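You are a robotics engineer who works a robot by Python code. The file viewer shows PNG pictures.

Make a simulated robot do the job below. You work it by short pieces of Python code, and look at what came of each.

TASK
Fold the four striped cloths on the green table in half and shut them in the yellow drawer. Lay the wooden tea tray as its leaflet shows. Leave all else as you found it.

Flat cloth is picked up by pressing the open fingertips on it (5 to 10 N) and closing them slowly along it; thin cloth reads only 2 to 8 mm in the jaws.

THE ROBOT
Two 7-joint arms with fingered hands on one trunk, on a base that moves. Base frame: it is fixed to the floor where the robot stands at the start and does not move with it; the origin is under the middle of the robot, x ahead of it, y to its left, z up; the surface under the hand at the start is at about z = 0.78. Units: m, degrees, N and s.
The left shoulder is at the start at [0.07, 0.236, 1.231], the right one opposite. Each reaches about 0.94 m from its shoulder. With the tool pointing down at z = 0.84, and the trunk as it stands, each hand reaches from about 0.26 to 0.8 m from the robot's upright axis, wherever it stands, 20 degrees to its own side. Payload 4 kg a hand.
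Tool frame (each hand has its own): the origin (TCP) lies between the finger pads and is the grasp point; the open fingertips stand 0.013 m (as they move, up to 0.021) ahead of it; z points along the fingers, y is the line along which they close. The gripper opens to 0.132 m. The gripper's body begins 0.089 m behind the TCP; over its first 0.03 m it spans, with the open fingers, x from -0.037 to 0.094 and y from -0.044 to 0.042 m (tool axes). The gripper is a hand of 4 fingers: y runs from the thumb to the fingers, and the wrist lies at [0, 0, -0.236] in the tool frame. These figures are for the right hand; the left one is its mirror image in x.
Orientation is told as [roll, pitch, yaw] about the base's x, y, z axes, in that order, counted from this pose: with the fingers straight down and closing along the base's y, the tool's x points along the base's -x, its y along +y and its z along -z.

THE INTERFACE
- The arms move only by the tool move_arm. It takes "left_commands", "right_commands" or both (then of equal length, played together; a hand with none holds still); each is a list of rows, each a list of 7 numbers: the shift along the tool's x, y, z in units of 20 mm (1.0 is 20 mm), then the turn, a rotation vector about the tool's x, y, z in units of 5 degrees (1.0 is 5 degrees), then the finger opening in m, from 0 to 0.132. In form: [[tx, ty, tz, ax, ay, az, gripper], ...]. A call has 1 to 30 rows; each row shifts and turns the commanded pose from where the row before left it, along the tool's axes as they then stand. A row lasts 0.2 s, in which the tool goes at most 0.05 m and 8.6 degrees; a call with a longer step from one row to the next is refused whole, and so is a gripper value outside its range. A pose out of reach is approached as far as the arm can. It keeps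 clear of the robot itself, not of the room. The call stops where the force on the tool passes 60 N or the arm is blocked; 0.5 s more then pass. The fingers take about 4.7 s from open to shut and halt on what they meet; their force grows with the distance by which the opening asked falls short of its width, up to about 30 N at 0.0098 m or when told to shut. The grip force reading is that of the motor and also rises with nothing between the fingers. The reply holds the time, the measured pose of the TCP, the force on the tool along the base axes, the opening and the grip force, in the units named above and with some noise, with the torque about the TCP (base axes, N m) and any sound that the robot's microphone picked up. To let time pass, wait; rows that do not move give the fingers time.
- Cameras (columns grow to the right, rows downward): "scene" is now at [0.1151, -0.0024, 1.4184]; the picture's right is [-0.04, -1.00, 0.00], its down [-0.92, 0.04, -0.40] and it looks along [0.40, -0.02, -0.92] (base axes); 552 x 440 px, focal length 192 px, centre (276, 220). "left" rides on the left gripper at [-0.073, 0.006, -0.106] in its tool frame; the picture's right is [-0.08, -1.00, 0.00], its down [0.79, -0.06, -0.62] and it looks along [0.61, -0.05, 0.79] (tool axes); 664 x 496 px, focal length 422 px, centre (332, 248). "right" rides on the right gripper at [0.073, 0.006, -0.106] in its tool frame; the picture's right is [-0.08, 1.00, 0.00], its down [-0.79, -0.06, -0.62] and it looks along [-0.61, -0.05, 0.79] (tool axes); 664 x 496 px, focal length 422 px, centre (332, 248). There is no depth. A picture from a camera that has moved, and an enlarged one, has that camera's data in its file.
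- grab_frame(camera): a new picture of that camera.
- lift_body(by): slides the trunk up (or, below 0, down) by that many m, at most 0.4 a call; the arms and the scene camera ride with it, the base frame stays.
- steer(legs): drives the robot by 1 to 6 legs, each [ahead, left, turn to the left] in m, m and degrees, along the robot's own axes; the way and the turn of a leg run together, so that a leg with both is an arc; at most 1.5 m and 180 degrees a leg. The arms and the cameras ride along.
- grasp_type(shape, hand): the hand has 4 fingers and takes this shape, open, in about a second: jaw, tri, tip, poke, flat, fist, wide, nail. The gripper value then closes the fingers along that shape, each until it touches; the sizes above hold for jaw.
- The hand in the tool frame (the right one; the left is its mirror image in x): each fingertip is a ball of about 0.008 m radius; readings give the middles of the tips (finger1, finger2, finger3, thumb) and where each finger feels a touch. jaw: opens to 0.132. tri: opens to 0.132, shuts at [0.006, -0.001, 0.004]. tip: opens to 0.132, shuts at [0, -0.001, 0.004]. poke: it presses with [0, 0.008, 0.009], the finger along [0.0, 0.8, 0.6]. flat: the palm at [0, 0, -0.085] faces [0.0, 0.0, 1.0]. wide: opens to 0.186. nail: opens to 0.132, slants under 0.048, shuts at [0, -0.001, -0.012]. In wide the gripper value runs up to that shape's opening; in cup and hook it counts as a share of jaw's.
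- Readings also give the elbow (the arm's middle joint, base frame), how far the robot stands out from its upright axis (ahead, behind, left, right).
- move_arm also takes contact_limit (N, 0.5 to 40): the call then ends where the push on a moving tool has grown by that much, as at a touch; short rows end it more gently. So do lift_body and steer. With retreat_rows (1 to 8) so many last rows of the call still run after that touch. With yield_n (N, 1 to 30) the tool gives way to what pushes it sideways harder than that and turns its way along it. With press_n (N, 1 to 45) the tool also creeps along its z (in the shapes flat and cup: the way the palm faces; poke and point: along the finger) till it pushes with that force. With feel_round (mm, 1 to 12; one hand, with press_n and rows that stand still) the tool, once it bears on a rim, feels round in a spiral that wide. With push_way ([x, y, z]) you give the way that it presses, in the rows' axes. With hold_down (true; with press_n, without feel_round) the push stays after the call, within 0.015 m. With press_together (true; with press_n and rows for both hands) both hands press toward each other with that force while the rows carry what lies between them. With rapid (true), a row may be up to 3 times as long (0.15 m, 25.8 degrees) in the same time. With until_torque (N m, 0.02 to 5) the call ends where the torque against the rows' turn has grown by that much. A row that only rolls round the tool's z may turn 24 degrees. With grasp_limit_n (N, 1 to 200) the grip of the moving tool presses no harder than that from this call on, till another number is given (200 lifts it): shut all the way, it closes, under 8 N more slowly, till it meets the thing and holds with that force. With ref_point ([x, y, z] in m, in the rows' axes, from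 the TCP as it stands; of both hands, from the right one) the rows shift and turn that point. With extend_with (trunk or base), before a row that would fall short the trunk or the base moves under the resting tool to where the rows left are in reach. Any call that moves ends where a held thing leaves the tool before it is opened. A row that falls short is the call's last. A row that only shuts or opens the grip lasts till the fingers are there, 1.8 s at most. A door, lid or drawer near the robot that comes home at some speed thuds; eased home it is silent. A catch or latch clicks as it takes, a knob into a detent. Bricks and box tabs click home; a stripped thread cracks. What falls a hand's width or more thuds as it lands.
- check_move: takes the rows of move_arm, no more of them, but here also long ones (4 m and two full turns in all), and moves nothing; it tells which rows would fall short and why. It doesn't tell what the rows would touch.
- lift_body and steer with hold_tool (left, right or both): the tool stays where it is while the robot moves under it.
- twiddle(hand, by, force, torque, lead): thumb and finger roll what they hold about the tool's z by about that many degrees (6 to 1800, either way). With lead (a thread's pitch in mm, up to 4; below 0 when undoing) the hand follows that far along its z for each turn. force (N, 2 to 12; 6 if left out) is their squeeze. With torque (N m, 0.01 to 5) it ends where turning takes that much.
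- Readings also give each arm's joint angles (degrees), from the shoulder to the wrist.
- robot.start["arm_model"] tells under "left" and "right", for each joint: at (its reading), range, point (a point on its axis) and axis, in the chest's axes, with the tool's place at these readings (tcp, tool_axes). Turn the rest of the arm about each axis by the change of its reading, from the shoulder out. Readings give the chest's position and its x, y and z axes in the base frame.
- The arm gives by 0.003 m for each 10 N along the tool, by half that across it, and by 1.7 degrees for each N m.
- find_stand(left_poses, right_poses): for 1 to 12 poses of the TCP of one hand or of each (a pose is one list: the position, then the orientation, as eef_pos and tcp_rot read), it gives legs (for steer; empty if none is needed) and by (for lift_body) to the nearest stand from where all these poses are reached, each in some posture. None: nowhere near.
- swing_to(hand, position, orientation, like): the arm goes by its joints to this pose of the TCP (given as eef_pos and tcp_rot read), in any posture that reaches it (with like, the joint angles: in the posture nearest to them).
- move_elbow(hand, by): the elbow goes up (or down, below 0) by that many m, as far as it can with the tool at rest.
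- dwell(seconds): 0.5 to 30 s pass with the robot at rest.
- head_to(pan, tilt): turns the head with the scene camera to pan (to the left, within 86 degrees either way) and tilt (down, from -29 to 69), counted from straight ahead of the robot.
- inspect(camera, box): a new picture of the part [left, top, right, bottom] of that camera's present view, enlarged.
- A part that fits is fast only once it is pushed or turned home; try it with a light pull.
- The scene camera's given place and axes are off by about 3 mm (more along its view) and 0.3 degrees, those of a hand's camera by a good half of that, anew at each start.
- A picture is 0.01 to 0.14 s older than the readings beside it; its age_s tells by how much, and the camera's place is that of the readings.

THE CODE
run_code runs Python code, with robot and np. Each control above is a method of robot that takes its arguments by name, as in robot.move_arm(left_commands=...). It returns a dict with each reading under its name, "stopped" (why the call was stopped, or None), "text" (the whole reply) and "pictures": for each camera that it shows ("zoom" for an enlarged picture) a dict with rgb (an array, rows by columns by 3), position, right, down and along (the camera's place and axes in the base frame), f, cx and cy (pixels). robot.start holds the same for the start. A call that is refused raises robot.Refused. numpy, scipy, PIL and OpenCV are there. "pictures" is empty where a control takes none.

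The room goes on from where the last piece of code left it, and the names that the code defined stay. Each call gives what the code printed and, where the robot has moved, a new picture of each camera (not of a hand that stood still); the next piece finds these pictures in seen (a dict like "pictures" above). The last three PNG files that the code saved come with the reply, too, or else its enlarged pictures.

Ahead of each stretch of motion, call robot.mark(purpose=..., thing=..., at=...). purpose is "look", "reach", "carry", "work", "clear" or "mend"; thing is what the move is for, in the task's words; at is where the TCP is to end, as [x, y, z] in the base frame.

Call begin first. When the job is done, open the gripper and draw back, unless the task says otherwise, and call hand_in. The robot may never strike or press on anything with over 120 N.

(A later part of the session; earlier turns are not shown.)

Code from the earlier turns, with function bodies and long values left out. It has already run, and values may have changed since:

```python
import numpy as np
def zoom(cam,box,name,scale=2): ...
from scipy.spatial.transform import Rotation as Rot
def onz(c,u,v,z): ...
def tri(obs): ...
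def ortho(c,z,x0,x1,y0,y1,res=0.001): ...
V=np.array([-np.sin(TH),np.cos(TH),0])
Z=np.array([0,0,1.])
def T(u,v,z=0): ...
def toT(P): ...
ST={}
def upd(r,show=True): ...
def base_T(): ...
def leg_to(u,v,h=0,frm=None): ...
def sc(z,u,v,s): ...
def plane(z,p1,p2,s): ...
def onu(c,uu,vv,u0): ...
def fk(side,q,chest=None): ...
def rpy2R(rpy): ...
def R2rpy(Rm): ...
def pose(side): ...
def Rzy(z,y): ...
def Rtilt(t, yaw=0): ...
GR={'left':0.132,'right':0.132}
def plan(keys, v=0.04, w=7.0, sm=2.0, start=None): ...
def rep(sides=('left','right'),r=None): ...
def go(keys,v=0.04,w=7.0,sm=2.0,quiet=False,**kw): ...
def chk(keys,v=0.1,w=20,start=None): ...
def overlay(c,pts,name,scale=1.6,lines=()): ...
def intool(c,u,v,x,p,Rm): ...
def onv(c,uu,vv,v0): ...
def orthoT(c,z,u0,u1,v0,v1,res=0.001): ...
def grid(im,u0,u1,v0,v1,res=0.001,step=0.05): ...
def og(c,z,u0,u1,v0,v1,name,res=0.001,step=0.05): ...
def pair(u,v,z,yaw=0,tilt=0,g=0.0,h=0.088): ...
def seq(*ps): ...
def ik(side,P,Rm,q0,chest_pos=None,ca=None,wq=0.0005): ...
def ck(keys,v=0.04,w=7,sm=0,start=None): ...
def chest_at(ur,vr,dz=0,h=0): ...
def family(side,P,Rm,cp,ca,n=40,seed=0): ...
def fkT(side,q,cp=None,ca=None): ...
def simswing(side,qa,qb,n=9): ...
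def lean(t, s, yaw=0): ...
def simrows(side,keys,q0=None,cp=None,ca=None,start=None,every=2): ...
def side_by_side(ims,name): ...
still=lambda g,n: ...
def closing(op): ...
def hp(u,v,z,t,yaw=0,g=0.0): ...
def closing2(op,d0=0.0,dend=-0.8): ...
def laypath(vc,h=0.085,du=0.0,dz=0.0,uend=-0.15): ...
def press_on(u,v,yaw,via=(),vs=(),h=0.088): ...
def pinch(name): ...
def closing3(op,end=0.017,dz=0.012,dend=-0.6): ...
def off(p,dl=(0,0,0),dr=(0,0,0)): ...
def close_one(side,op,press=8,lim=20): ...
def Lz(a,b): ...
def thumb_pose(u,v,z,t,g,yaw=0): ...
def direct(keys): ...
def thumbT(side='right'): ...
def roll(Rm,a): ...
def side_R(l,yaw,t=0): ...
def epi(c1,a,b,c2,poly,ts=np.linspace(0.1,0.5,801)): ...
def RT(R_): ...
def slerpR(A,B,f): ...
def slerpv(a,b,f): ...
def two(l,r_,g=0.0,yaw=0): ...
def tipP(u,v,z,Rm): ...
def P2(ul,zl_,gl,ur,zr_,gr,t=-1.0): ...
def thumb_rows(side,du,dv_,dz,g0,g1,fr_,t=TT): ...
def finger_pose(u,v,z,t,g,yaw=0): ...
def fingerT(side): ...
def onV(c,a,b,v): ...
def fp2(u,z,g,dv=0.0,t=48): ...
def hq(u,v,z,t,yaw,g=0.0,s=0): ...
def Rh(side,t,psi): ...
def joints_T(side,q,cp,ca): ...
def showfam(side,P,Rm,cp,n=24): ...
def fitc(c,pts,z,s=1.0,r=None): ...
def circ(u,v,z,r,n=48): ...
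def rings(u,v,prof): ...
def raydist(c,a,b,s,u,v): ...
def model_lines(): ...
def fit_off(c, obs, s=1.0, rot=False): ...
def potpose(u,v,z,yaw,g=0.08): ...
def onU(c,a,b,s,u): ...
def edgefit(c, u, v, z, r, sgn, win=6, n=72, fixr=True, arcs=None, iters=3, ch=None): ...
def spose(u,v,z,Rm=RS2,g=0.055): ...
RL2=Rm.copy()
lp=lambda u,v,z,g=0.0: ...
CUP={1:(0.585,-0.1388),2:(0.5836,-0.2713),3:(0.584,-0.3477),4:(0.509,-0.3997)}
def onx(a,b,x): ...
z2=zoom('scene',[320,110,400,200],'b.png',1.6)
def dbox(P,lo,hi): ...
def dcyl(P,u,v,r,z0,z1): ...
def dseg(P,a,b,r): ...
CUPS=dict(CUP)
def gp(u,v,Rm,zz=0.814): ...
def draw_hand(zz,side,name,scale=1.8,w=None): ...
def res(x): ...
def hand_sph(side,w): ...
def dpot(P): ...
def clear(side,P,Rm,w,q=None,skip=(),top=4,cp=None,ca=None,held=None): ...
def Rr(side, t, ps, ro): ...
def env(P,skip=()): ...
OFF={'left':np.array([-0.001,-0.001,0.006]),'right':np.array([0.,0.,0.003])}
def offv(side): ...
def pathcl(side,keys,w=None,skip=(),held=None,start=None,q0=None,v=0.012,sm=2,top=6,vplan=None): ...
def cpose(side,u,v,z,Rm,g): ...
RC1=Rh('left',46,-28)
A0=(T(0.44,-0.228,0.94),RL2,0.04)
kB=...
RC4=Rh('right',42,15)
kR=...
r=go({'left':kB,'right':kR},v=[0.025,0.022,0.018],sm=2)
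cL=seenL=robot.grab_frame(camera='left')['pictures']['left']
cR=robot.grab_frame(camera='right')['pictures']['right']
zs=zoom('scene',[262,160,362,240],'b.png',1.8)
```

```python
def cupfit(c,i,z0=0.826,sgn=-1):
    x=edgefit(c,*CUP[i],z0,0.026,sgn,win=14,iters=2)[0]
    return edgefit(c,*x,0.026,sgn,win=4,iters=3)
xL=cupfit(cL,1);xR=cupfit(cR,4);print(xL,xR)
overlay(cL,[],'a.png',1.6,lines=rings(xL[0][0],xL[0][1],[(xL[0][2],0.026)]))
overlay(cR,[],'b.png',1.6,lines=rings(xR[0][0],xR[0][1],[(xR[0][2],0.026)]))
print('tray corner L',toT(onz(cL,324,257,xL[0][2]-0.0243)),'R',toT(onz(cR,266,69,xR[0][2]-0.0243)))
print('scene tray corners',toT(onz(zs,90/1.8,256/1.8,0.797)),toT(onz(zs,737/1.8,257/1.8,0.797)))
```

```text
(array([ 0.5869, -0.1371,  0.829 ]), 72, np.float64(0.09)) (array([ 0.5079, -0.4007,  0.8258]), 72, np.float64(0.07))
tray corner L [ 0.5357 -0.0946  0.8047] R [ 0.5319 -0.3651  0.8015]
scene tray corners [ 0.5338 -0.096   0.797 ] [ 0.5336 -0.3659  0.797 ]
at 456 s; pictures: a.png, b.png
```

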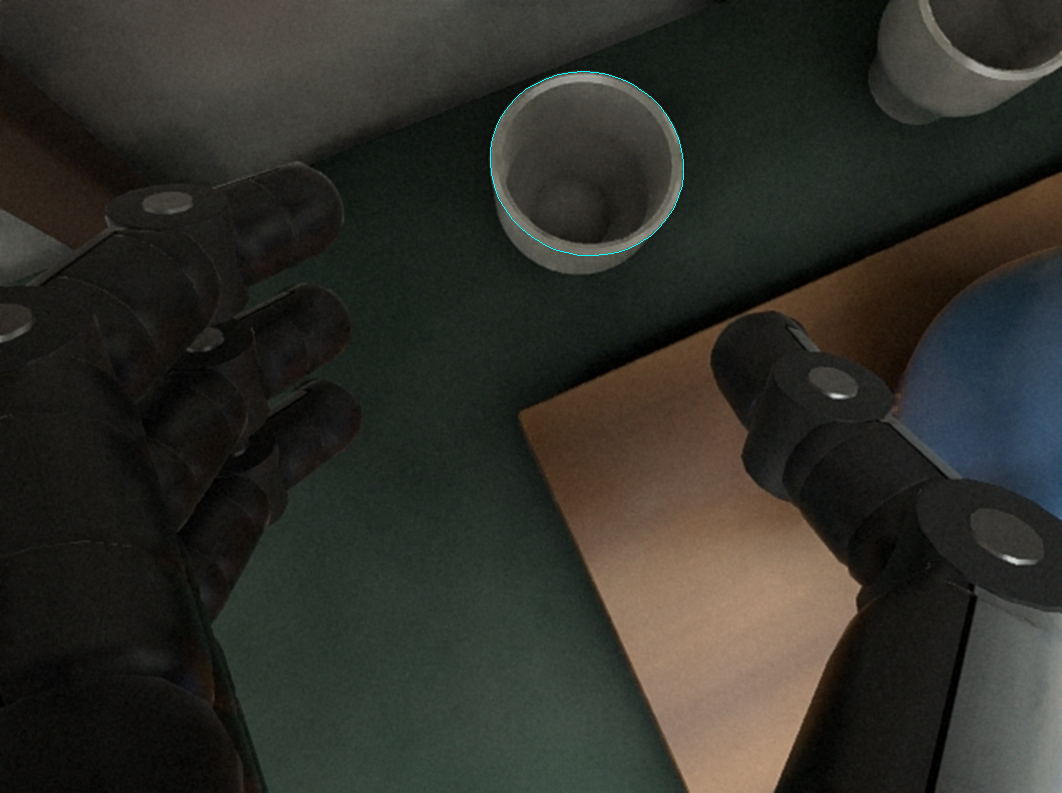

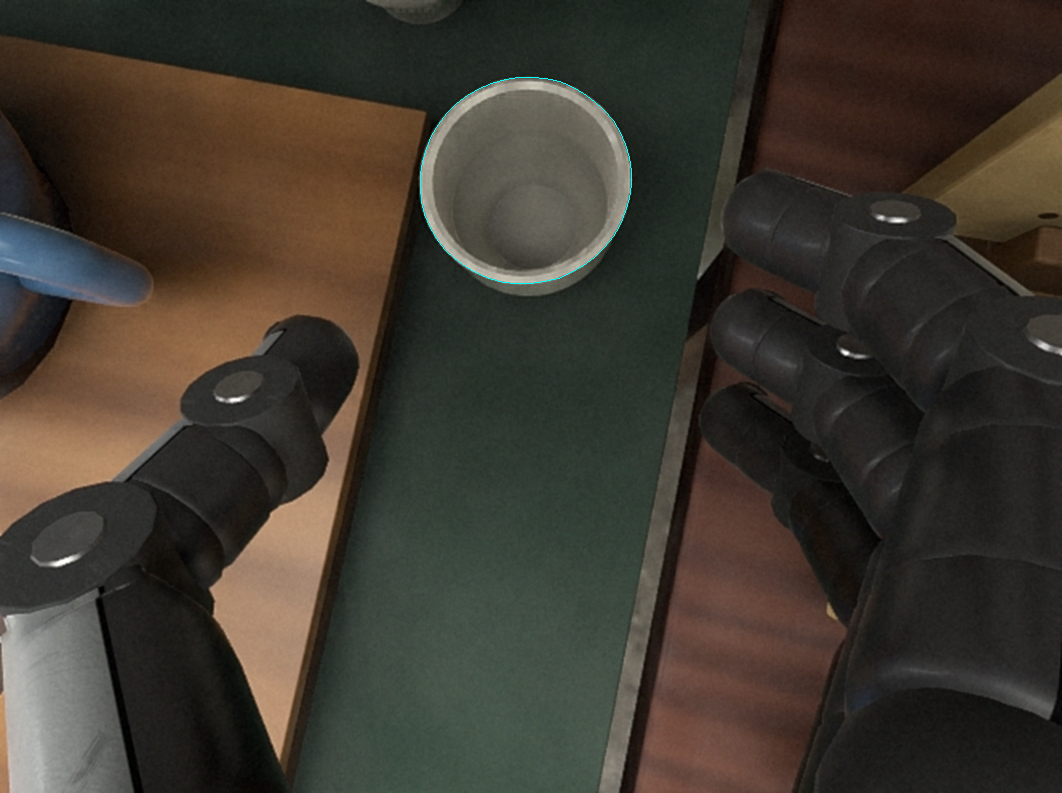

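```python
TP=np.array([0,-0.001,0.0045])
def hpose(u,v,z,Rm,g): return (T(u,v,z)-Rm@TP,Rm,g)   # pinch point in the hand's own frame
uL,vL,zL_=xL[0];uR,vR,zR_=xR[0]
kC=[hpose(uL-0.015,vL+0.009,zL_+0.004,RC1,0.068),hpose(uL,vL,zL_-0.0062,RC1,0.068)]
kS=[hpose(uR-0.015,vR-0.004,zR_+0.004,RC4,0.068),hpose(uR,vR,zR_-0.0062,RC4,0.068)]
robot.mark(purpose="reach",thing="cup",at=[float(x) for x in kC[-1][0]])
r=go({'left':kC,'right':kS},v=[0.012,0.008],sm=1,contact_limit=4)
cL=robot.grab_frame(camera='left')['pictures']['left'];cR=robot.grab_frame(camera='right')['pictures']['right']
def tips(s): p,Rm=pose(s);return [toT(p+Rm@np.array(f)) for f in ST[s+'_fingertips']]
for s,c_,x in (('left',cL,xL),('right',cR,xR)):
    print(s,edgefit(c_,*x[0],0.026,-1,win=8,iters=4),tips(s),toT(pose(s)[0]+pose(s)[1]@TP))
```

```text
| left joints allow a turn about the tool's z of: [40.0, -360.0]
  | right joints allow a turn about the tool's z of: [350.0, -20.0]
  | the left forearm leant on something, up to 6 N
left T [ 0.5847 -0.1348  0.825 ] rpyT [  0.1 -45.8 -28.2] F [ 1.2  1.1 -1.1] w 0.0676 gf 0.1 q [99.1, 12.6, -123.0, 73.9, -25.1, -11.1, -143.5] elb [0.2192 0.169  1.1689]
right T [ 0.5052 -0.4019  0.8217] rpyT [   0.3   41.8 -164.9] F [-0.9  1.  -0.5] w 0.0688 gf 0.2 q [105.9, 53.9, -126.0, 100.1, -28.8, -15.4, -154.1] elb [ 0.0988 -0.6181  1.175 ]
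t 459.1 base [-0.1924 -0.1164 -0.2   ] chest z 1.1311
left (array([ 0.5859, -0.137 ,  0.8272]), 72, np.float64(0.05)) [array([ 0.6217, -0.106 ,  0.8388]), array([ 0.608 , -0.0999,  0.8216]), array([ 0.5935, -0.0919,  0.8051]), array([ 0.5669, -0.1744,  0.8222])] [ 0.5871 -0.1372  0.8219]
right (array([ 0.5078, -0.4007,  0.8257]), 72, np.float64(0.06)) [array([ 0.5358, -0.4378,  0.8333]), array([ 0.5195, -0.4414,  0.8171]), array([ 0.5023, -0.4457,  0.802 ]), array([ 0.4965, -0.3589,  0.8188])] [ 0.5078 -0.4002  0.8183]
at 459 s; pictures: scene, right, left
```

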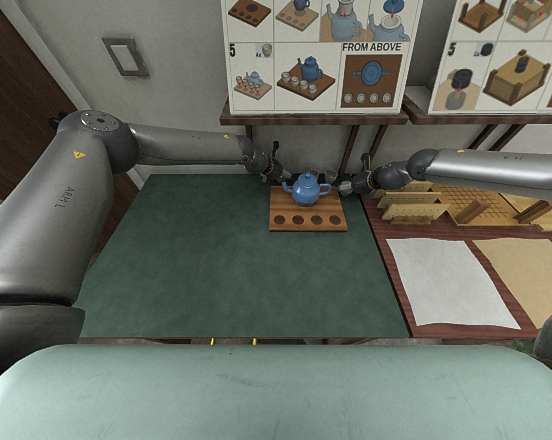

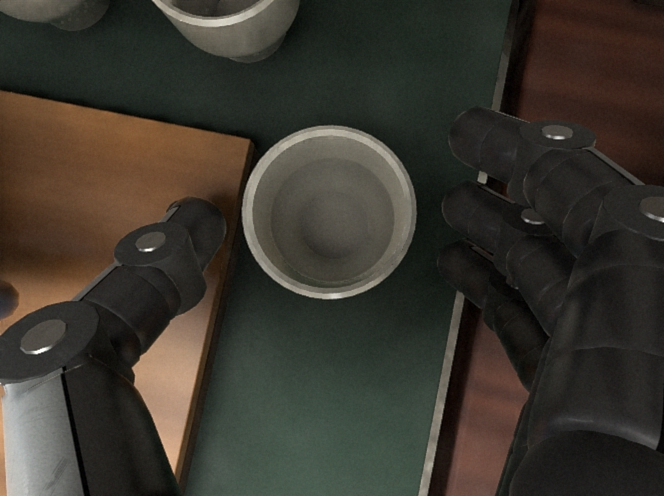

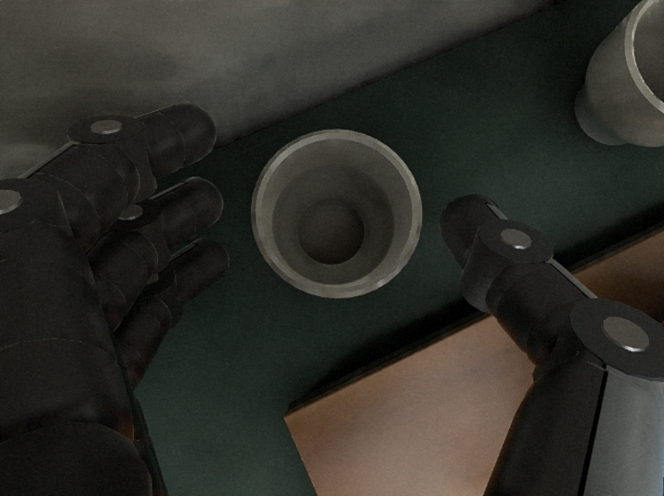

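```python
print(r['text'])
cp=np.array(ST['chest position']);ca=np.array(ST['chest axes']).T
print(joints_T('left',np.array(ST['left_joint angles']),cp,ca).round(3))
p,Rm=pose('left');print(clear('left',p-offv('left'),Rm,0.068,np.array(ST['left_joint angles']),cp=cp-offv('left'),top=8))
za=zoom('scene',[185,95,315,200],'a.png',1.8);draw_hand(za,'left','b.png')
```

```text
clock: 459.1
left_eef_pos: [0.8347, 0.0165, 0.825]
left_tcp_rot: [0.1, -45.8, -11.7]
left_ft_force: [0.8, 1.4, -1.1]
left_torque: [-0.19, -0.05, -0.15]
left_width: 0.0676
left_finger_force: 0.1
left_shape: jaw
left_fingertips: [[-0.0231, 0.0429, 0.0041], [-0.0004, 0.0418, 0.0053], [0.023, 0.042, 0.005], [-0.0001, -0.0433, 0.004]]
left_joint angles: [99.1, 12.6, -123.0, 73.9, -25.1, -11.1, -143.5]
left_elbow: [0.398, 0.204, 1.1689]
right_eef_pos: [0.8343, -0.2622, 0.8217]
right_tcp_rot: [0.3, 41.8, -148.4]
right_ft_force: [-1.1, 0.7, -0.5]
right_torque: [-0.07, -0.17, -0.11]
right_width: 0.0688
right_finger_force: 0.2
right_shape: jaw
right_fingertips: [[0.0228, 0.0426, 0.0051], [-0.0004, 0.0418, 0.006], [-0.0237, 0.0415, 0.0055], [0.0002, -0.0438, 0.0039]]
right_joint angles: [105.9, 53.9, -126.0, 100.1, -28.8, -15.4, -154.1]
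right_elbow: [0.5061, -0.5849, 1.175]
left joints allow a turn about the tool's z of: [40.0, -360.0]
right joints allow a turn about the tool's z of: [350.0, -20.0]
the left forearm leant on something, up to 6 N
trunk travel left (down, up): [-0.611, 0.329]
robot x, y, heading: [0.0844, -0.1865, 16.3]
stands out: [0.83, 0.29, 0.37, 0.58]
chest position: [0.0888, -0.1881, 1.1311]
chest axes: [[0.9583, 0.2858, -0.0043], [-0.2858, 0.9583, 0.0011], [0.0045, 0.0002, 1.0]]
head pan, tilt: [0.0, 51.9]
[[-0.124  0.043  1.132]
 [-0.124  0.116  1.132]
 [-0.024  0.139  1.148]
 [ 0.219  0.167  1.169]
 [ 0.392 -0.022  1.053]
 [ 0.43  -0.056  0.993]
 [ 0.465 -0.074  0.955]]
[(3, 'c1', 'thumb'), (9, 'wall', 'tip'), (11, 'table', 'tip'), (19, 'shelf', 'j5'), (19, 'spout', 'palm'), (25, 'pot', 'thumb'), (28, 'tray', 'thumb'), (35, 'post', 'fing')]
at 459 s; pictures: a.png, b.png
```

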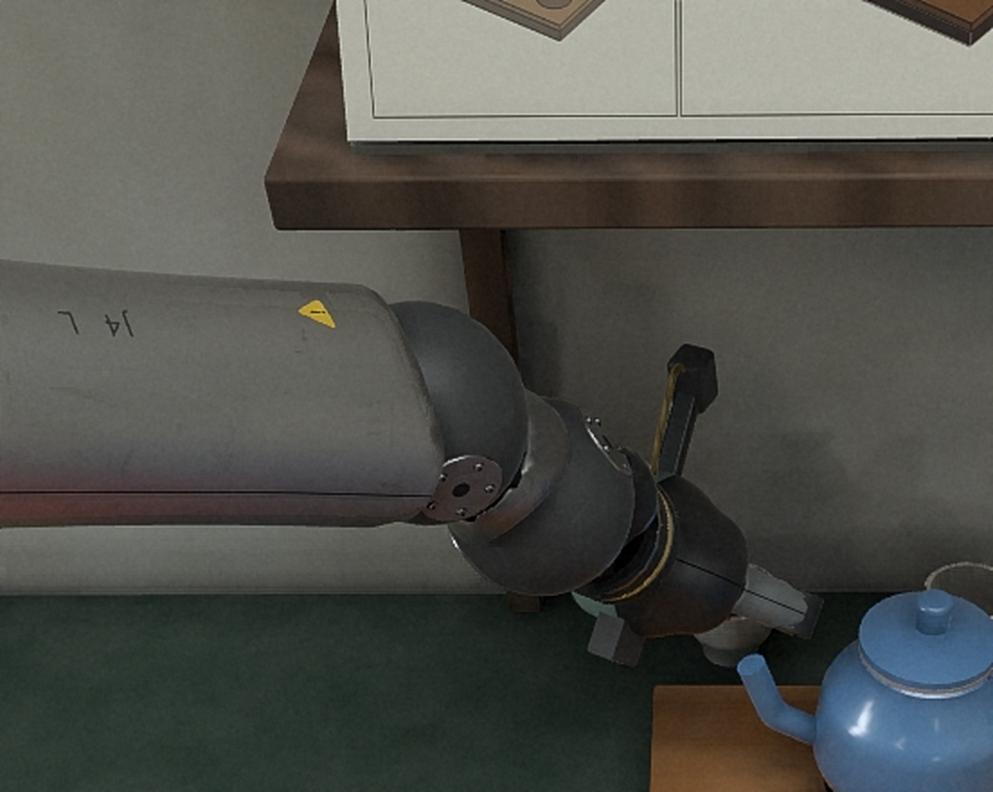

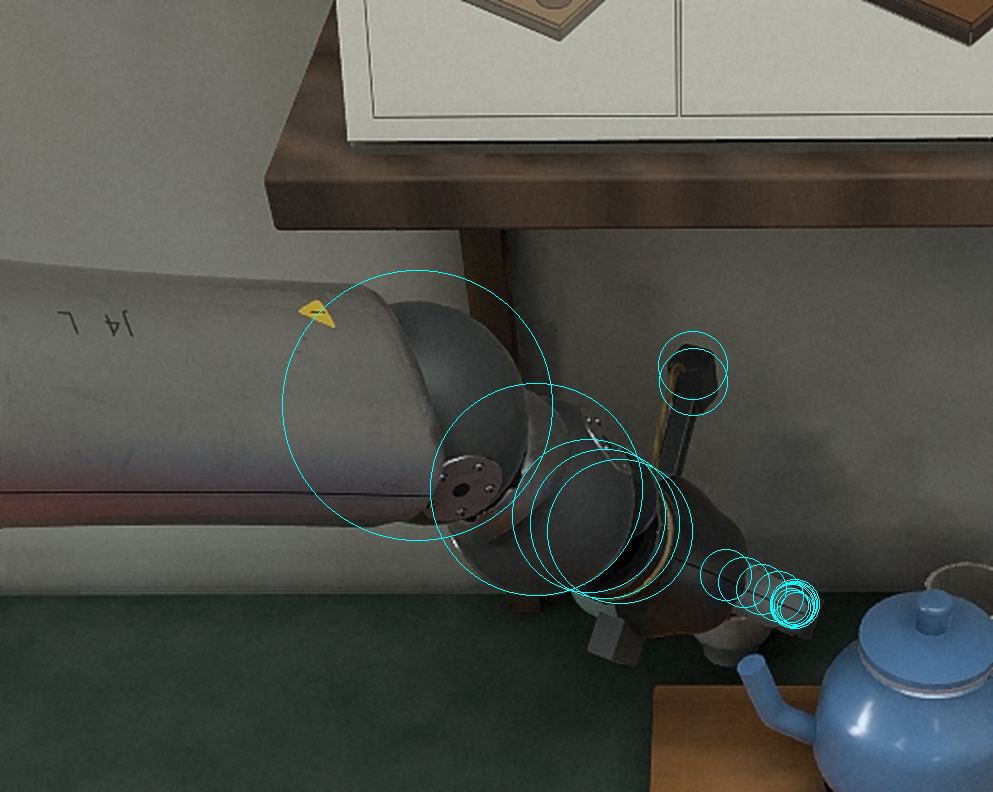

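```python
r=upd(robot.move_arm(left_commands=still(0.046,2),right_commands=still(0.046,2),grasp_limit_n=8));GR['left']=GR['right']=0.046
rep(['left','right'],r)
cL=robot.grab_frame(camera='left')['pictures']['left'];cR=robot.grab_frame(camera='right')['pictures']['right']
FIT={}
for s,c_,x in (('left',cL,(0.5859,-0.137,0.8272)),('right',cR,(0.5078,-0.4007,0.8257))):
    FIT[s]=edgefit(c_,*x,0.026,-1,win=6,iters=4,arcs=None);print(s,FIT[s],tips(s))
```

```text
| left_touch: [-, [-0.0017, 0.0253, 0.0071], -, [-0.0002, -0.0252, 0.0031]]
  | right_touch: [-, [0.0, 0.0268, 0.0049], -, [0.0019, -0.024, 0.0046]]
  | left joints allow a turn about the tool's z of: [40.0, -360.0]
  | right joints allow a turn about the tool's z of: [350.0, -20.0]
left T [ 0.5842 -0.1349  0.8254] rpyT [  0.2 -45.8 -28.2] F [ 1.4  1.2 -1.3] w 0.0459 gf 0.8 q [99.1, 12.7, -123.0, 74.0, -25.2, -11.1, -143.4] elb [0.2192 0.169  1.1689]
right T [ 0.5048 -0.4019  0.8223] rpyT [   0.3   41.8 -164.9] F [-0.9  0.7 -0.6] w 0.0453 gf 0.6 q [105.9, 54.0, -126.0, 100.1, -28.8, -15.4, -154.1] elb [ 0.0984 -0.619   1.175 ]
t 461.8 base [-0.1924 -0.1164 -0.2   ] chest z 1.1311
left (array([ 0.5875, -0.1364,  0.8247]), 71, np.float64(0.2)) [array([ 0.6156, -0.1175,  0.8385]), array([ 0.6025, -0.108 ,  0.8204]), array([ 0.5876, -0.1023,  0.8056]), array([ 0.5714, -0.1649,  0.8223])]
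right (array([ 0.5086, -0.4021,  0.8259]), 72, np.float64(0.06)) [array([ 0.5315, -0.4247,  0.8335]), array([ 0.5175, -0.4333,  0.818 ]), array([ 0.4988, -0.4338,  0.804 ]), array([ 0.4998, -0.3702,  0.8195])]
at 462 s; pictures: scene, right, left
```

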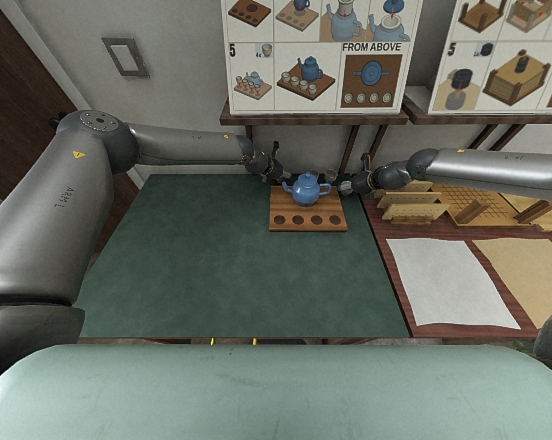

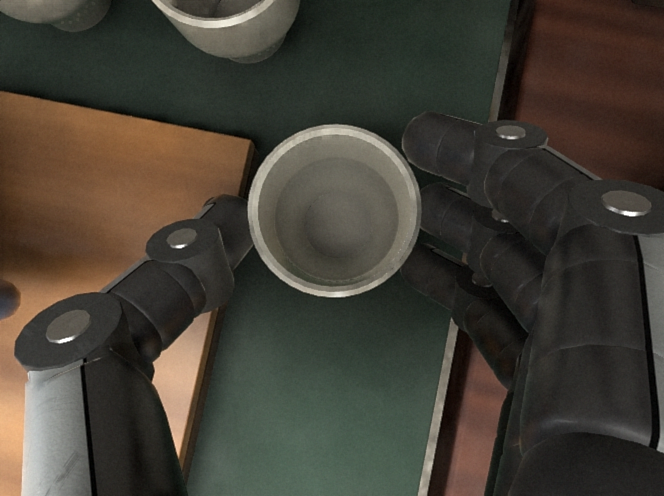

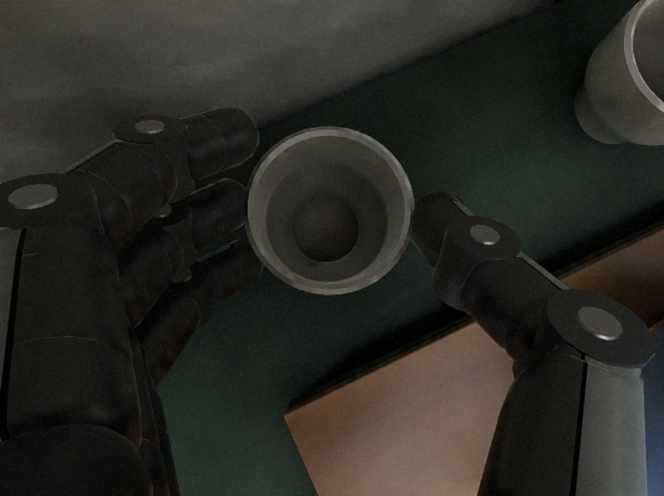

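```python
r=upd(robot.move_arm(left_commands=still(0.042,2),right_commands=still(0.042,2),grasp_limit_n=8));GR['left']=GR['right']=0.042
rep(['left','right'],r)
cL=robot.grab_frame(camera='left')['pictures']['left'];cR=robot.grab_frame(camera='right')['pictures']['right']
for s,c_ in (('left',cL),('right',cR)):
    FIT[s]=edgefit(c_,*FIT[s][0],0.026,-1,win=5,iters=4,arcs=None);print(s,FIT[s],ST[s+'_fingertips'])
zl_=zoom('left',[210,90,450,330],'a.png',1.3);zr_=zoom('right',[210,90,450,330],'b.png',1.3)
```

```text
| left_touch: [-, [-0.0015, 0.027, 0.0055], [0.0195, 0.0215, 0.0071], [-0.0003, -0.0238, 0.0022]]
  | right_touch: [-, [0.002, 0.0268, 0.0064], -, [0.0016, -0.0241, 0.0039]]
  | left joints allow a turn about the tool's z of: [40.0, -360.0]
  | right joints allow a turn about the tool's z of: [350.0, -20.0]
left T [ 0.5842 -0.1348  0.8253] rpyT [  0.2 -45.8 -28.2] F [ 1.   1.2 -1.4] w 0.0434 gf 3.7 q [99.1, 12.7, -123.0, 74.0, -25.2, -11.1, -143.4] elb [0.2192 0.169  1.1689]
right T [ 0.5048 -0.4019  0.8224] rpyT [   0.3   41.8 -164.9] F [-0.8  0.7 -0.6] w 0.0431 gf 2.2 q [105.9, 54.0, -126.0, 100.1, -28.8, -15.4, -154.1] elb [ 0.0984 -0.619   1.175 ]
t 462.9 base [-0.1924 -0.1164 -0.2   ] chest z 1.1311
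left (array([ 0.5877, -0.1356,  0.8248]), 70, np.float64(0.23)) [[-0.0232, 0.0261, 0.0035], [0.0012, 0.0323, 0.006], [0.0237, 0.0282, 0.0054], [-0.0003, -0.0311, 0.0026]]
right (array([ 0.5089, -0.403 ,  0.8259]), 69, np.float64(0.06)) [[0.0235, 0.0264, 0.0055], [0.0001, 0.0335, 0.0061], [-0.0233, 0.027, 0.0053], [-0.0001, -0.0321, 0.0039]]
at 463 s; pictures: scene, a.png, b.png
```

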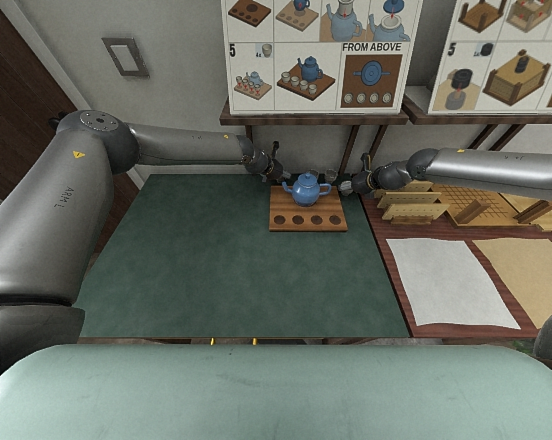

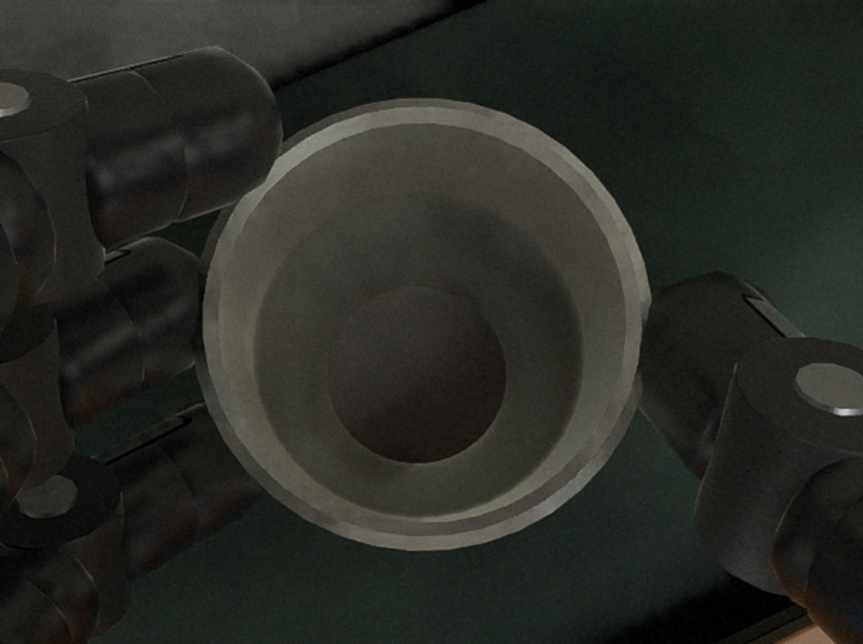

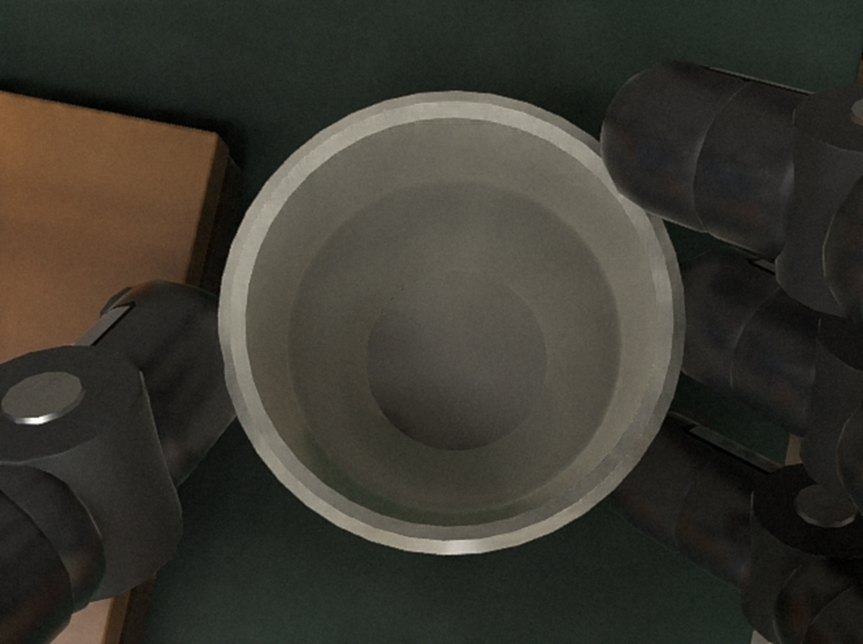

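```python
REC={1:(0.3567,-0.1303),2:(0.3567,-0.1961),3:(0.3567,-0.2619),4:(0.3567,-0.3277)}
p,Rm=pose('left');RCa=Rm.copy()
rimT={'left':Rm.T@(T(0.5872,-0.136,0.8272)-p)}
yawR=lambda a,Rm:Rot.from_rotvec(Z*np.radians(a)).as_matrix()@Rm
def rp(side,u,v,z,Rm,g): return (T(u,v,z)-Rm@rimT[side],Rm,g)   # rim centre in the hand's frame
z0=0.8272;RP1=yawR(13,RCa)
kD=[rp('left',0.576,-0.128,z0+0.008,RCa,0.042),rp('left',0.556,-0.102,z0+0.025,RCa,0.042),rp('left',0.52,-0.06,z0+0.037,RCa,0.042),rp('left',0.42,-0.055,z0+0.04,RP1,0.042),rp('left',0.3567,-0.1303,z0+0.032,RP1,0.042)]
held=rimT['left']-RCa.T@Z*0.0073
q=pathcl('left',kD,w=0.05,skip=(1,),held=held,top=7);ck({'left':kD})
robot.mark(purpose="carry",thing="cup",at=[float(x) for x in kD[-1][0]])
r=go({'left':kD},v=[0.008,0.015,0.022,0.028,0.022],sm=2)
cL=robot.grab_frame(camera='left')['pictures']['left']
zs=zoom('scene',[250,180,330,245],'b.png',1.6)
```

```text
('tray', 'CUP') (11, [0.549, -0.096, 0.851])
    ('table', 'tip') (12, [0.582, -0.133, 0.827])
    ('wall', 'tip') (16, [0.582, -0.133, 0.827])
    ('spout', 'thumb') (16, [0.549, -0.096, 0.851])
    ('shelf', 'j5') (18, [0.569, -0.121, 0.837])
    ('shelf', 'forearm') (19, [0.582, -0.133, 0.827])
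    ('spout', 'palm') (19, [0.582, -0.133, 0.827])
   end q [ 110.   12. -118.  121.  -61.  -41.  -89.] margin 22
8 ['every row is in reach']
  | left_touch: [-, [-0.001, 0.0267, 0.0055], [0.0195, 0.0209, 0.0063], [0.0, -0.0249, 0.0029]]
  | right_touch: [-, [-0.0003, 0.0268, 0.0056], -, [0.0006, -0.0244, 0.0036]]
  | left joints allow a turn about the tool's z of: [100.0, -270.0]
  | the left forearm leant on something, up to 4 N
left T [ 0.3531 -0.1291  0.8563] rpyT [  0.1 -46.  -15.3] F [ 1.4  1.1 -1.8] w 0.0434 gf 4.7 q [109.3, 12.3, -116.8, 121.9, -62.3, -41.5, -88.7] elb [0.2063 0.1644 1.2319]
t 467.0 base [-0.1924 -0.1164 -0.2   ] chest z 1.1309
at 467 s; pictures: scene, left, b.png
```

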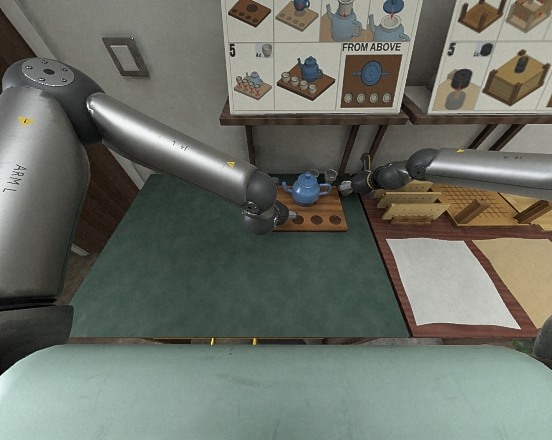

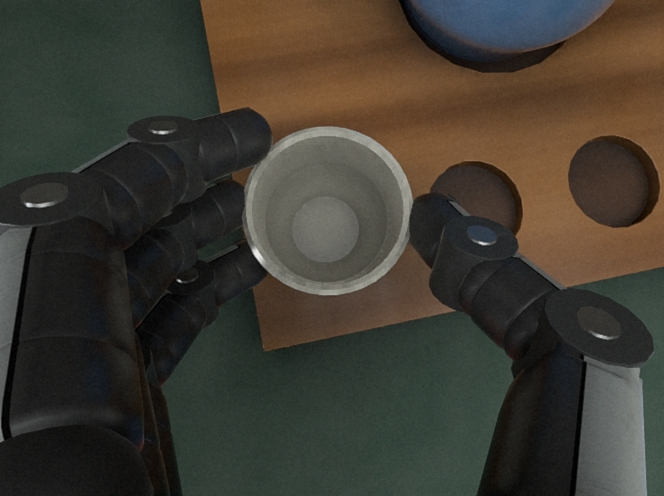

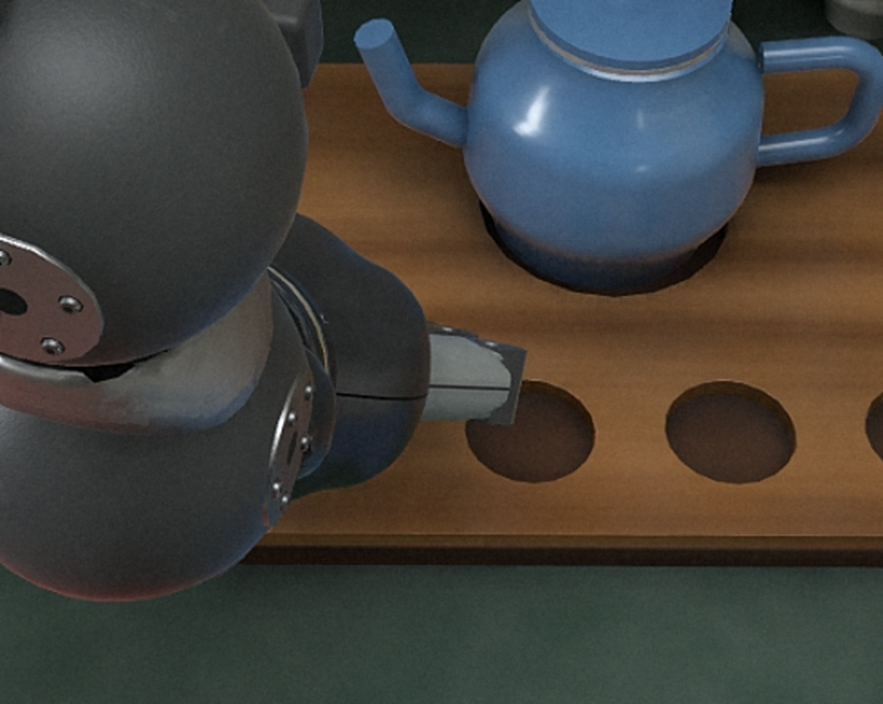

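```python
p,Rm=pose('left');x0=toT(p+Rm@rimT['left']);print('rim model',x0)
xr=edgefit(cL,*x0,0.026,-1,win=4,iters=3,arcs=[(0,30),(140,360)]);print('rim',xr)
r3=edgefit(cL,0.3567,-0.2619,0.803,0.0216,1,win=10,iters=4,ch=[1,0,0]);print('r3',r3)
r2=edgefit(cL,0.3567,-0.1961,r3[0][2],0.0216,1,win=10,iters=4,ch=[1,0,0],arcs=[(0,50),(250,360)]);print('r2',r2)
print('corner',toT(onz(cL,263,351,r3[0][2])),'scene',toT(onz(zp_:=zoom('scene',[262,160,362,240],'c.png',1.8),75/1.8,686/1.8,0.797)))
o=r3[0]-[0.3567,-0.2619,0.797];print(o)
overlay(cL,[T(0.3225+o[0],-0.097+o[1],0.797+o[2])],'a.png',1.6,lines=[circ(u+o[0],v+o[1],0.797+o[2],0.0216) for u,v in REC.values()]+rings(xr[0][0],xr[0][1],[(xr[0][2],0.026),(xr[0][2]-0.037,0.0125)]))
```

```text
rim model [ 0.3563 -0.1296  0.8582]
rim (array([ 0.3565, -0.1283,  0.8589]), 51, np.float64(0.05))
r3 (array([ 0.3552, -0.264 ,  0.8044]), 72, np.float64(0.11))
r2 (array([ 0.3563, -0.1986,  0.8021]), 33, np.float64(0.08))
corner [ 0.3151 -0.0946  0.8044] scene [ 0.3146 -0.095   0.797 ]
[-0.0015 -0.0021  0.0074]
at 467 s; pictures: c.png, a.png
```

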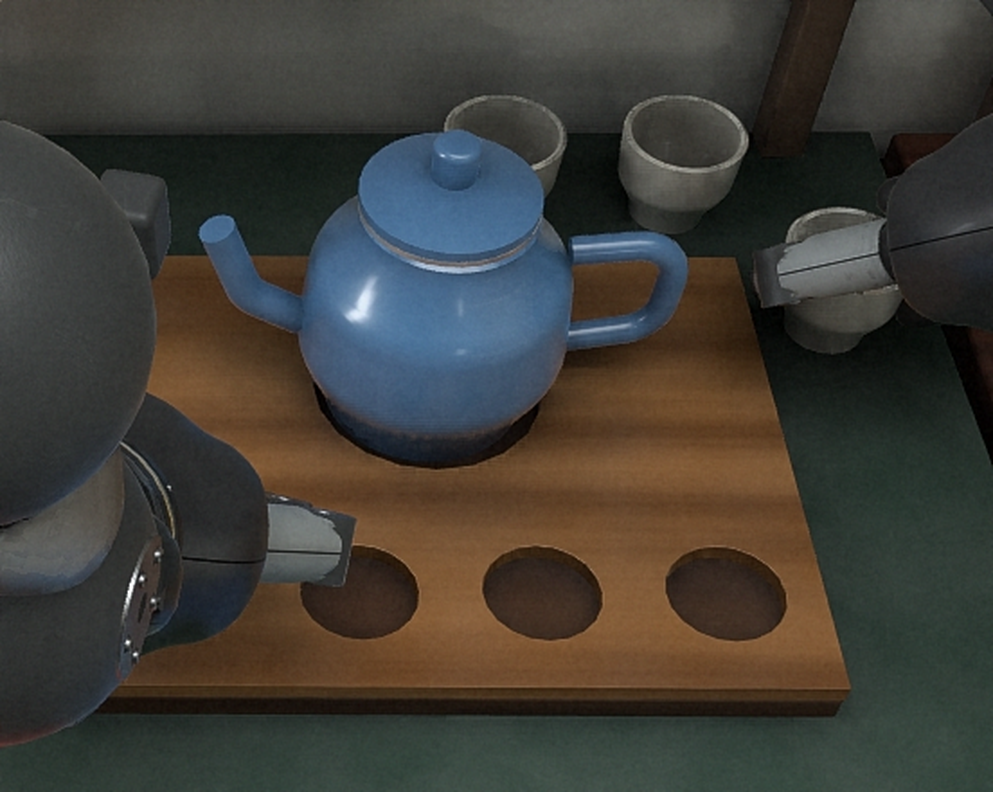

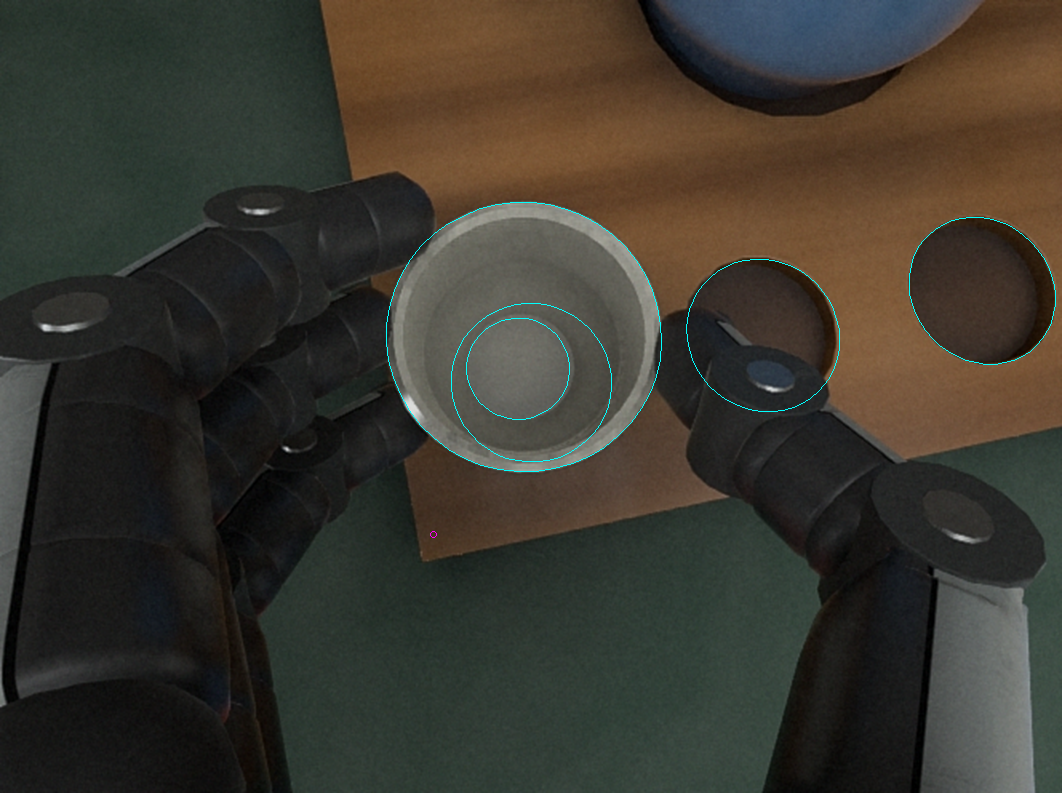

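```python
p,Rm=pose('left');rimT['left']=Rm.T@(T(*xr[0])-p)
d=-0.0027*V
k={'left':[(p+d-0.009*Z,Rm,0.042),(p+d-0.0235*Z,Rm,0.042)]}
robot.mark(purpose="carry",thing="cup",at=[float(x) for x in p+d-0.021*Z])
r=go(k,v=0.004,sm=0,contact_limit=2)
cL=robot.grab_frame(camera='left')['pictures']['left']
p,Rm=pose('left');x0=toT(p+Rm@rimT['left']);print('rim model',x0)
print('rim',edgefit(cL,*x0,0.026,-1,win=4,iters=3,arcs=[(0,30),(140,360)]))
print('r3',edgefit(cL,*r3[0],0.0216,1,win=6,iters=4,ch=[1,0,0]))
```

```text
STOPPED: stopped in row 6 (left hand): the force on the tool changed by as much as was asked; the commanded pose now lies on the row's line, as far along as the tool got
  | left_touch: [-, [-0.0017, 0.027, 0.0057], [0.0194, 0.0203, 0.0065], [0.0004, -0.0238, 0.0024]]
  | right_touch: [-, [0.0003, 0.0266, 0.0063], -, [0.001, -0.0239, 0.0045]]
  | left joints allow a turn about the tool's z of: [100.0, -270.0]
  | stopped in row 6 (left hand): the force on the tool changed by as much as was asked; the commanded pose now lies on the row's line, as far along as the tool got
left T [ 0.354  -0.1318  0.8365] rpyT [  0.1 -46.  -15.3] F [ 1.3  0.8 -2.1] w 0.0434 gf 4.6 q [107.3, 11.0, -118.9, 120.3, -60.2, -43.7, -89.6] elb [0.2107 0.1578 1.2199]
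t 468.9 base [-0.1924 -0.1164 -0.2   ] chest z 1.1316
rim model [ 0.3574 -0.131   0.8391]
rim (array([ 0.3572, -0.131 ,  0.8399]), 51, np.float64(0.05))
r3 (array([ 0.3546, -0.2628,  0.8059]), 50, np.float64(0.11))
at 469 s; pictures: scene, left
```

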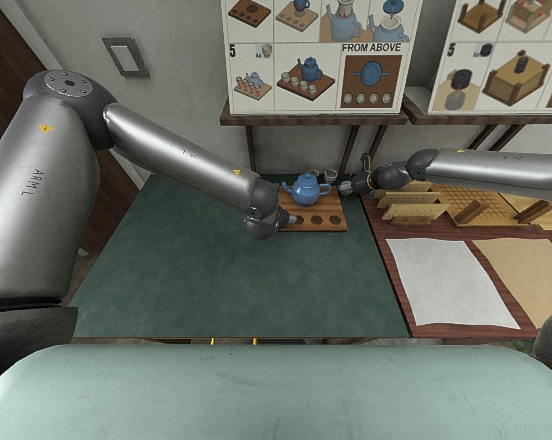

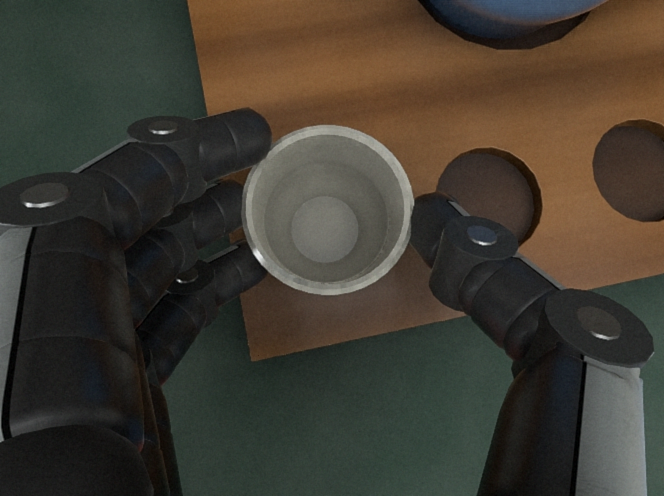

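```python
CUPS[1]=REC[1]
OFF['right']=np.array([-0.001,-0.001,0.0045])
p,Rm=pose('left');zl=Rm[:,2]
RPark=Rh('left',40,-5)
kL=[(p-0.022*zl+0.006*Z,Rm,0.066),(p-0.06*zl+0.02*Z+0.02*V,Rm,0.066),(T(0.27,-0.02,0.92),slerpR(Rm,RPark,0.4),0.066),(T(0.25,0.07,0.93),slerpR(Rm,RPark,0.8),0.066),(T(0.24,0.12,0.935),RPark,0.066)]
q=pathcl('left',kL,w=0.066,top=3)
p,Rm=pose('right');RCb=Rm.copy();rimT['right']=Rm.T@(T(*FIT['right'][0])-p);z0=FIT['right'][0][2]
RP2=yawR(20,RCb)
kD=[rp('right',0.506,-0.405,z0+0.015,RCb,0.039),rp('right',0.475,-0.408,z0+0.036,RCb,0.039),rp('right',0.385,-0.39,z0+0.04,yawR(2,RCb),0.039),rp('right',0.352,-0.30,z0+0.04,yawR(12,RCb),0.039),rp('right',0.3557,-0.1971,z0+0.033,RP2,0.039)]
held=rimT['right']-RCb.T@Z*0.0073
q=pathcl('right',kD,w=0.05,skip=(4,),held=held,top=7)
q=pathcl('right',[rp('right',0.3557,-0.1971,z0+0.0105,RP2,0.039)],w=0.064,skip=(4,),start=kD[-1][:2],q0=q,top=4)
ck({'left':kL,'right':kD})
```

```text
('c1', 'tip') (6, [0.352, -0.131, 0.839])
    ('tray', 'tip') (10, [0.352, -0.131, 0.839])
    ('c1', 'thumb') (21, [0.334, -0.123, 0.864])
   end q [ 104.   66.  -86.  144.  -84.  -12. -107.] margin 0
    ('tray', 'thumb') (12, [0.504, -0.402, 0.825])
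    ('table', 'tip') (13, [0.504, -0.402, 0.825])
    ('tray', 'CUP') (13, [0.504, -0.402, 0.825])
    ('c1', 'thumb') (13, [0.352, -0.197, 0.855])
    ('c1', 'CUP') (14, [0.352, -0.197, 0.855])
    ('pot', 'tip') (23, [0.351, -0.209, 0.856])
    ('handle', 'thumb') (24, [0.504, -0.402, 0.825])
   end q [ 109.   44. -121.  127.  -35.  -28. -144.] margin 13
    ('tray', 'tip') (4, [0.352, -0.197, 0.833])
    ('c1', 'thumb') (5, [0.352, -0.197, 0.836])
    ('pot', 'tip') (15, [0.352, -0.197, 0.833])
    ('table', 'tip') (21, [0.352, -0.197, 0.833])
   end q [ 106.   44. -123.  126.  -32.  -30. -147.] margin 17
10 ['left hand would fall short: row 5, 6, 7, 8, 9, 10 (row 5: joint 4, 5 at its end (1 is at the shoulder); short by 0.033 m and 2.0 degrees; the last pose is in reach with the trunk moved by -0.2 m; with extend_with the robot looks for a place from which the rows are in reach)']
at 469 s; pictures: scene
```

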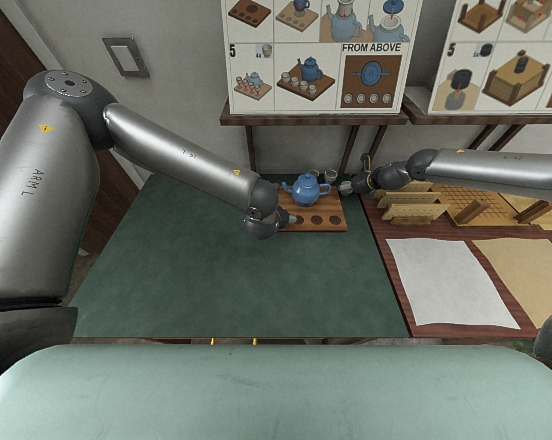

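```python
p,Rm=pose('left');zl=Rm[:,2]
RPark=Rh('left',33,-5)
kL=[(p-0.02*zl+0.008*Z,Rm,0.066),(p-0.04*zl+0.025*Z+0.015*V,slerpR(Rm,RPark,0.1),0.066),(T(0.335,-0.03,0.895),slerpR(Rm,RPark,0.5),0.066),(T(0.35,0.06,0.90),slerpR(Rm,RPark,0.8),0.066),(T(0.36,0.15,0.90),RPark,0.066)]
q=pathcl('left',kL,w=0.066,top=3)
cmd,_=plan({'left':kL,'right':kD},[0.008,0.016,0.028,0.028,0.025],7,2);print(len(cmd['left_commands']))
t=robot.check_move(**cmd)['text'];print(t)
assert 'every row is in reach' in t
robot.mark(purpose="clear",thing="cup",at=[float(x) for x in kL[-1][0]])
r=upd(robot.move_arm(left_commands=still(0.066,2),right_commands=still(0.039,2)));GR['left']=0.066;GR['right']=0.039
rep(['left','right'],r)
c1pic=robot.grab_frame(camera='left')['pictures']['left'];print('c1',edgefit(c1pic,0.3572,-0.131,0.8399,0.026,-1,win=5,iters=3))
assert ST['left_width']>0.062 and ST['right_finger_force']>2.5
robot.mark(purpose="carry",thing="cup",at=[float(x) for x in kD[-1][0]])
r=go({'left':kL,'right':kD},v=[0.008,0.016,0.028,0.028,0.025],sm=2)
cR=robot.grab_frame(camera='right')['pictures']['right']
zs=zoom('scene',[262,160,362,240],'b.png',1.8)
```

```text
('c1', 'tip') (6, [0.352, -0.131, 0.839])
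    ('tray', 'tip') (10, [0.352, -0.131, 0.839])
    ('c1', 'thumb') (21, [0.337, -0.124, 0.865])
   end q [ 122.   60. -122.  127.  -61.  -18. -122.] margin 12
19
every row is in reach
left fingertips at the last pose, as now bent (base frame): [[0.554, 0.255, 0.909], [0.534, 0.258, 0.896], [0.516, 0.249, 0.884], [0.546, 0.194, 0.898]]
right fingertips at the last pose, as now bent (base frame): [[0.663, -0.111, 0.867], [0.657, -0.127, 0.851], [0.642, -0.138, 0.836], [0.606, -0.088, 0.852]]
  | right_touch: [-, [0.0002, 0.0267, 0.0048], [-0.0193, 0.0199, 0.0066], [0.001, -0.0249, 0.0043]]
  | left joints allow a turn about the tool's z of: [100.0, -270.0]
  | right joints allow a turn about the tool's z of: [350.0, -20.0]
left T [ 0.3539 -0.1317  0.8368] rpyT [  0.1 -46.  -15.3] F [ 1.1  0.5 -1.1] w 0.0651 gf 0.0 q [107.3, 11.0, -118.9, 120.3, -60.2, -43.7, -89.6] elb [0.2108 0.158  1.2211]
right T [ 0.5048 -0.4019  0.8224] rpyT [   0.3   41.8 -164.9] F [-0.7  0.7 -0.6] w 0.0418 gf 7.9 q [105.8, 53.8, -126.0, 100.0, -28.7, -15.4, -154.1] elb [ 0.0996 -0.6186  1.1761]
t 470.4 base [-0.1924 -0.1164 -0.2   ] chest z 1.1317
c1 (array([ 0.3571, -0.1311,  0.8396]), 72, np.float64(0.06))
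  | right_touch: [-, [0.0006, 0.0268, 0.0044], [-0.0188, 0.02, 0.0068], [0.0006, -0.0234, 0.0039]]
  | left joints allow a turn about the tool's z of: [50.0, -290.0]
  | right joints allow a turn about the tool's z of: [320.0, -30.0]
left T [0.3593 0.1498 0.9002] rpyT [ -0.2 -33.1  -4.9] F [ 0.4  0.4 -1.2] w 0.0651 gf 0.0 q [121.8, 60.3, -120.6, 128.1, -61.7, -18.2, -121.7] elb [0.05   0.4068 1.2209]
right T [ 0.3519 -0.1968  0.8544] rpyT [   0.4   41.9 -144.7] F [-1.1  0.9 -0.7] w 0.0418 gf 8.2 q [106.0, 46.0, -117.5, 128.0, -37.8, -28.8, -144.8] elb [ 0.1318 -0.5834  1.19  ]
t 475.3 base [-0.1924 -0.1164 -0.2   ] chest z 1.132
at 475 s; pictures: scene, right, left, b.png
```

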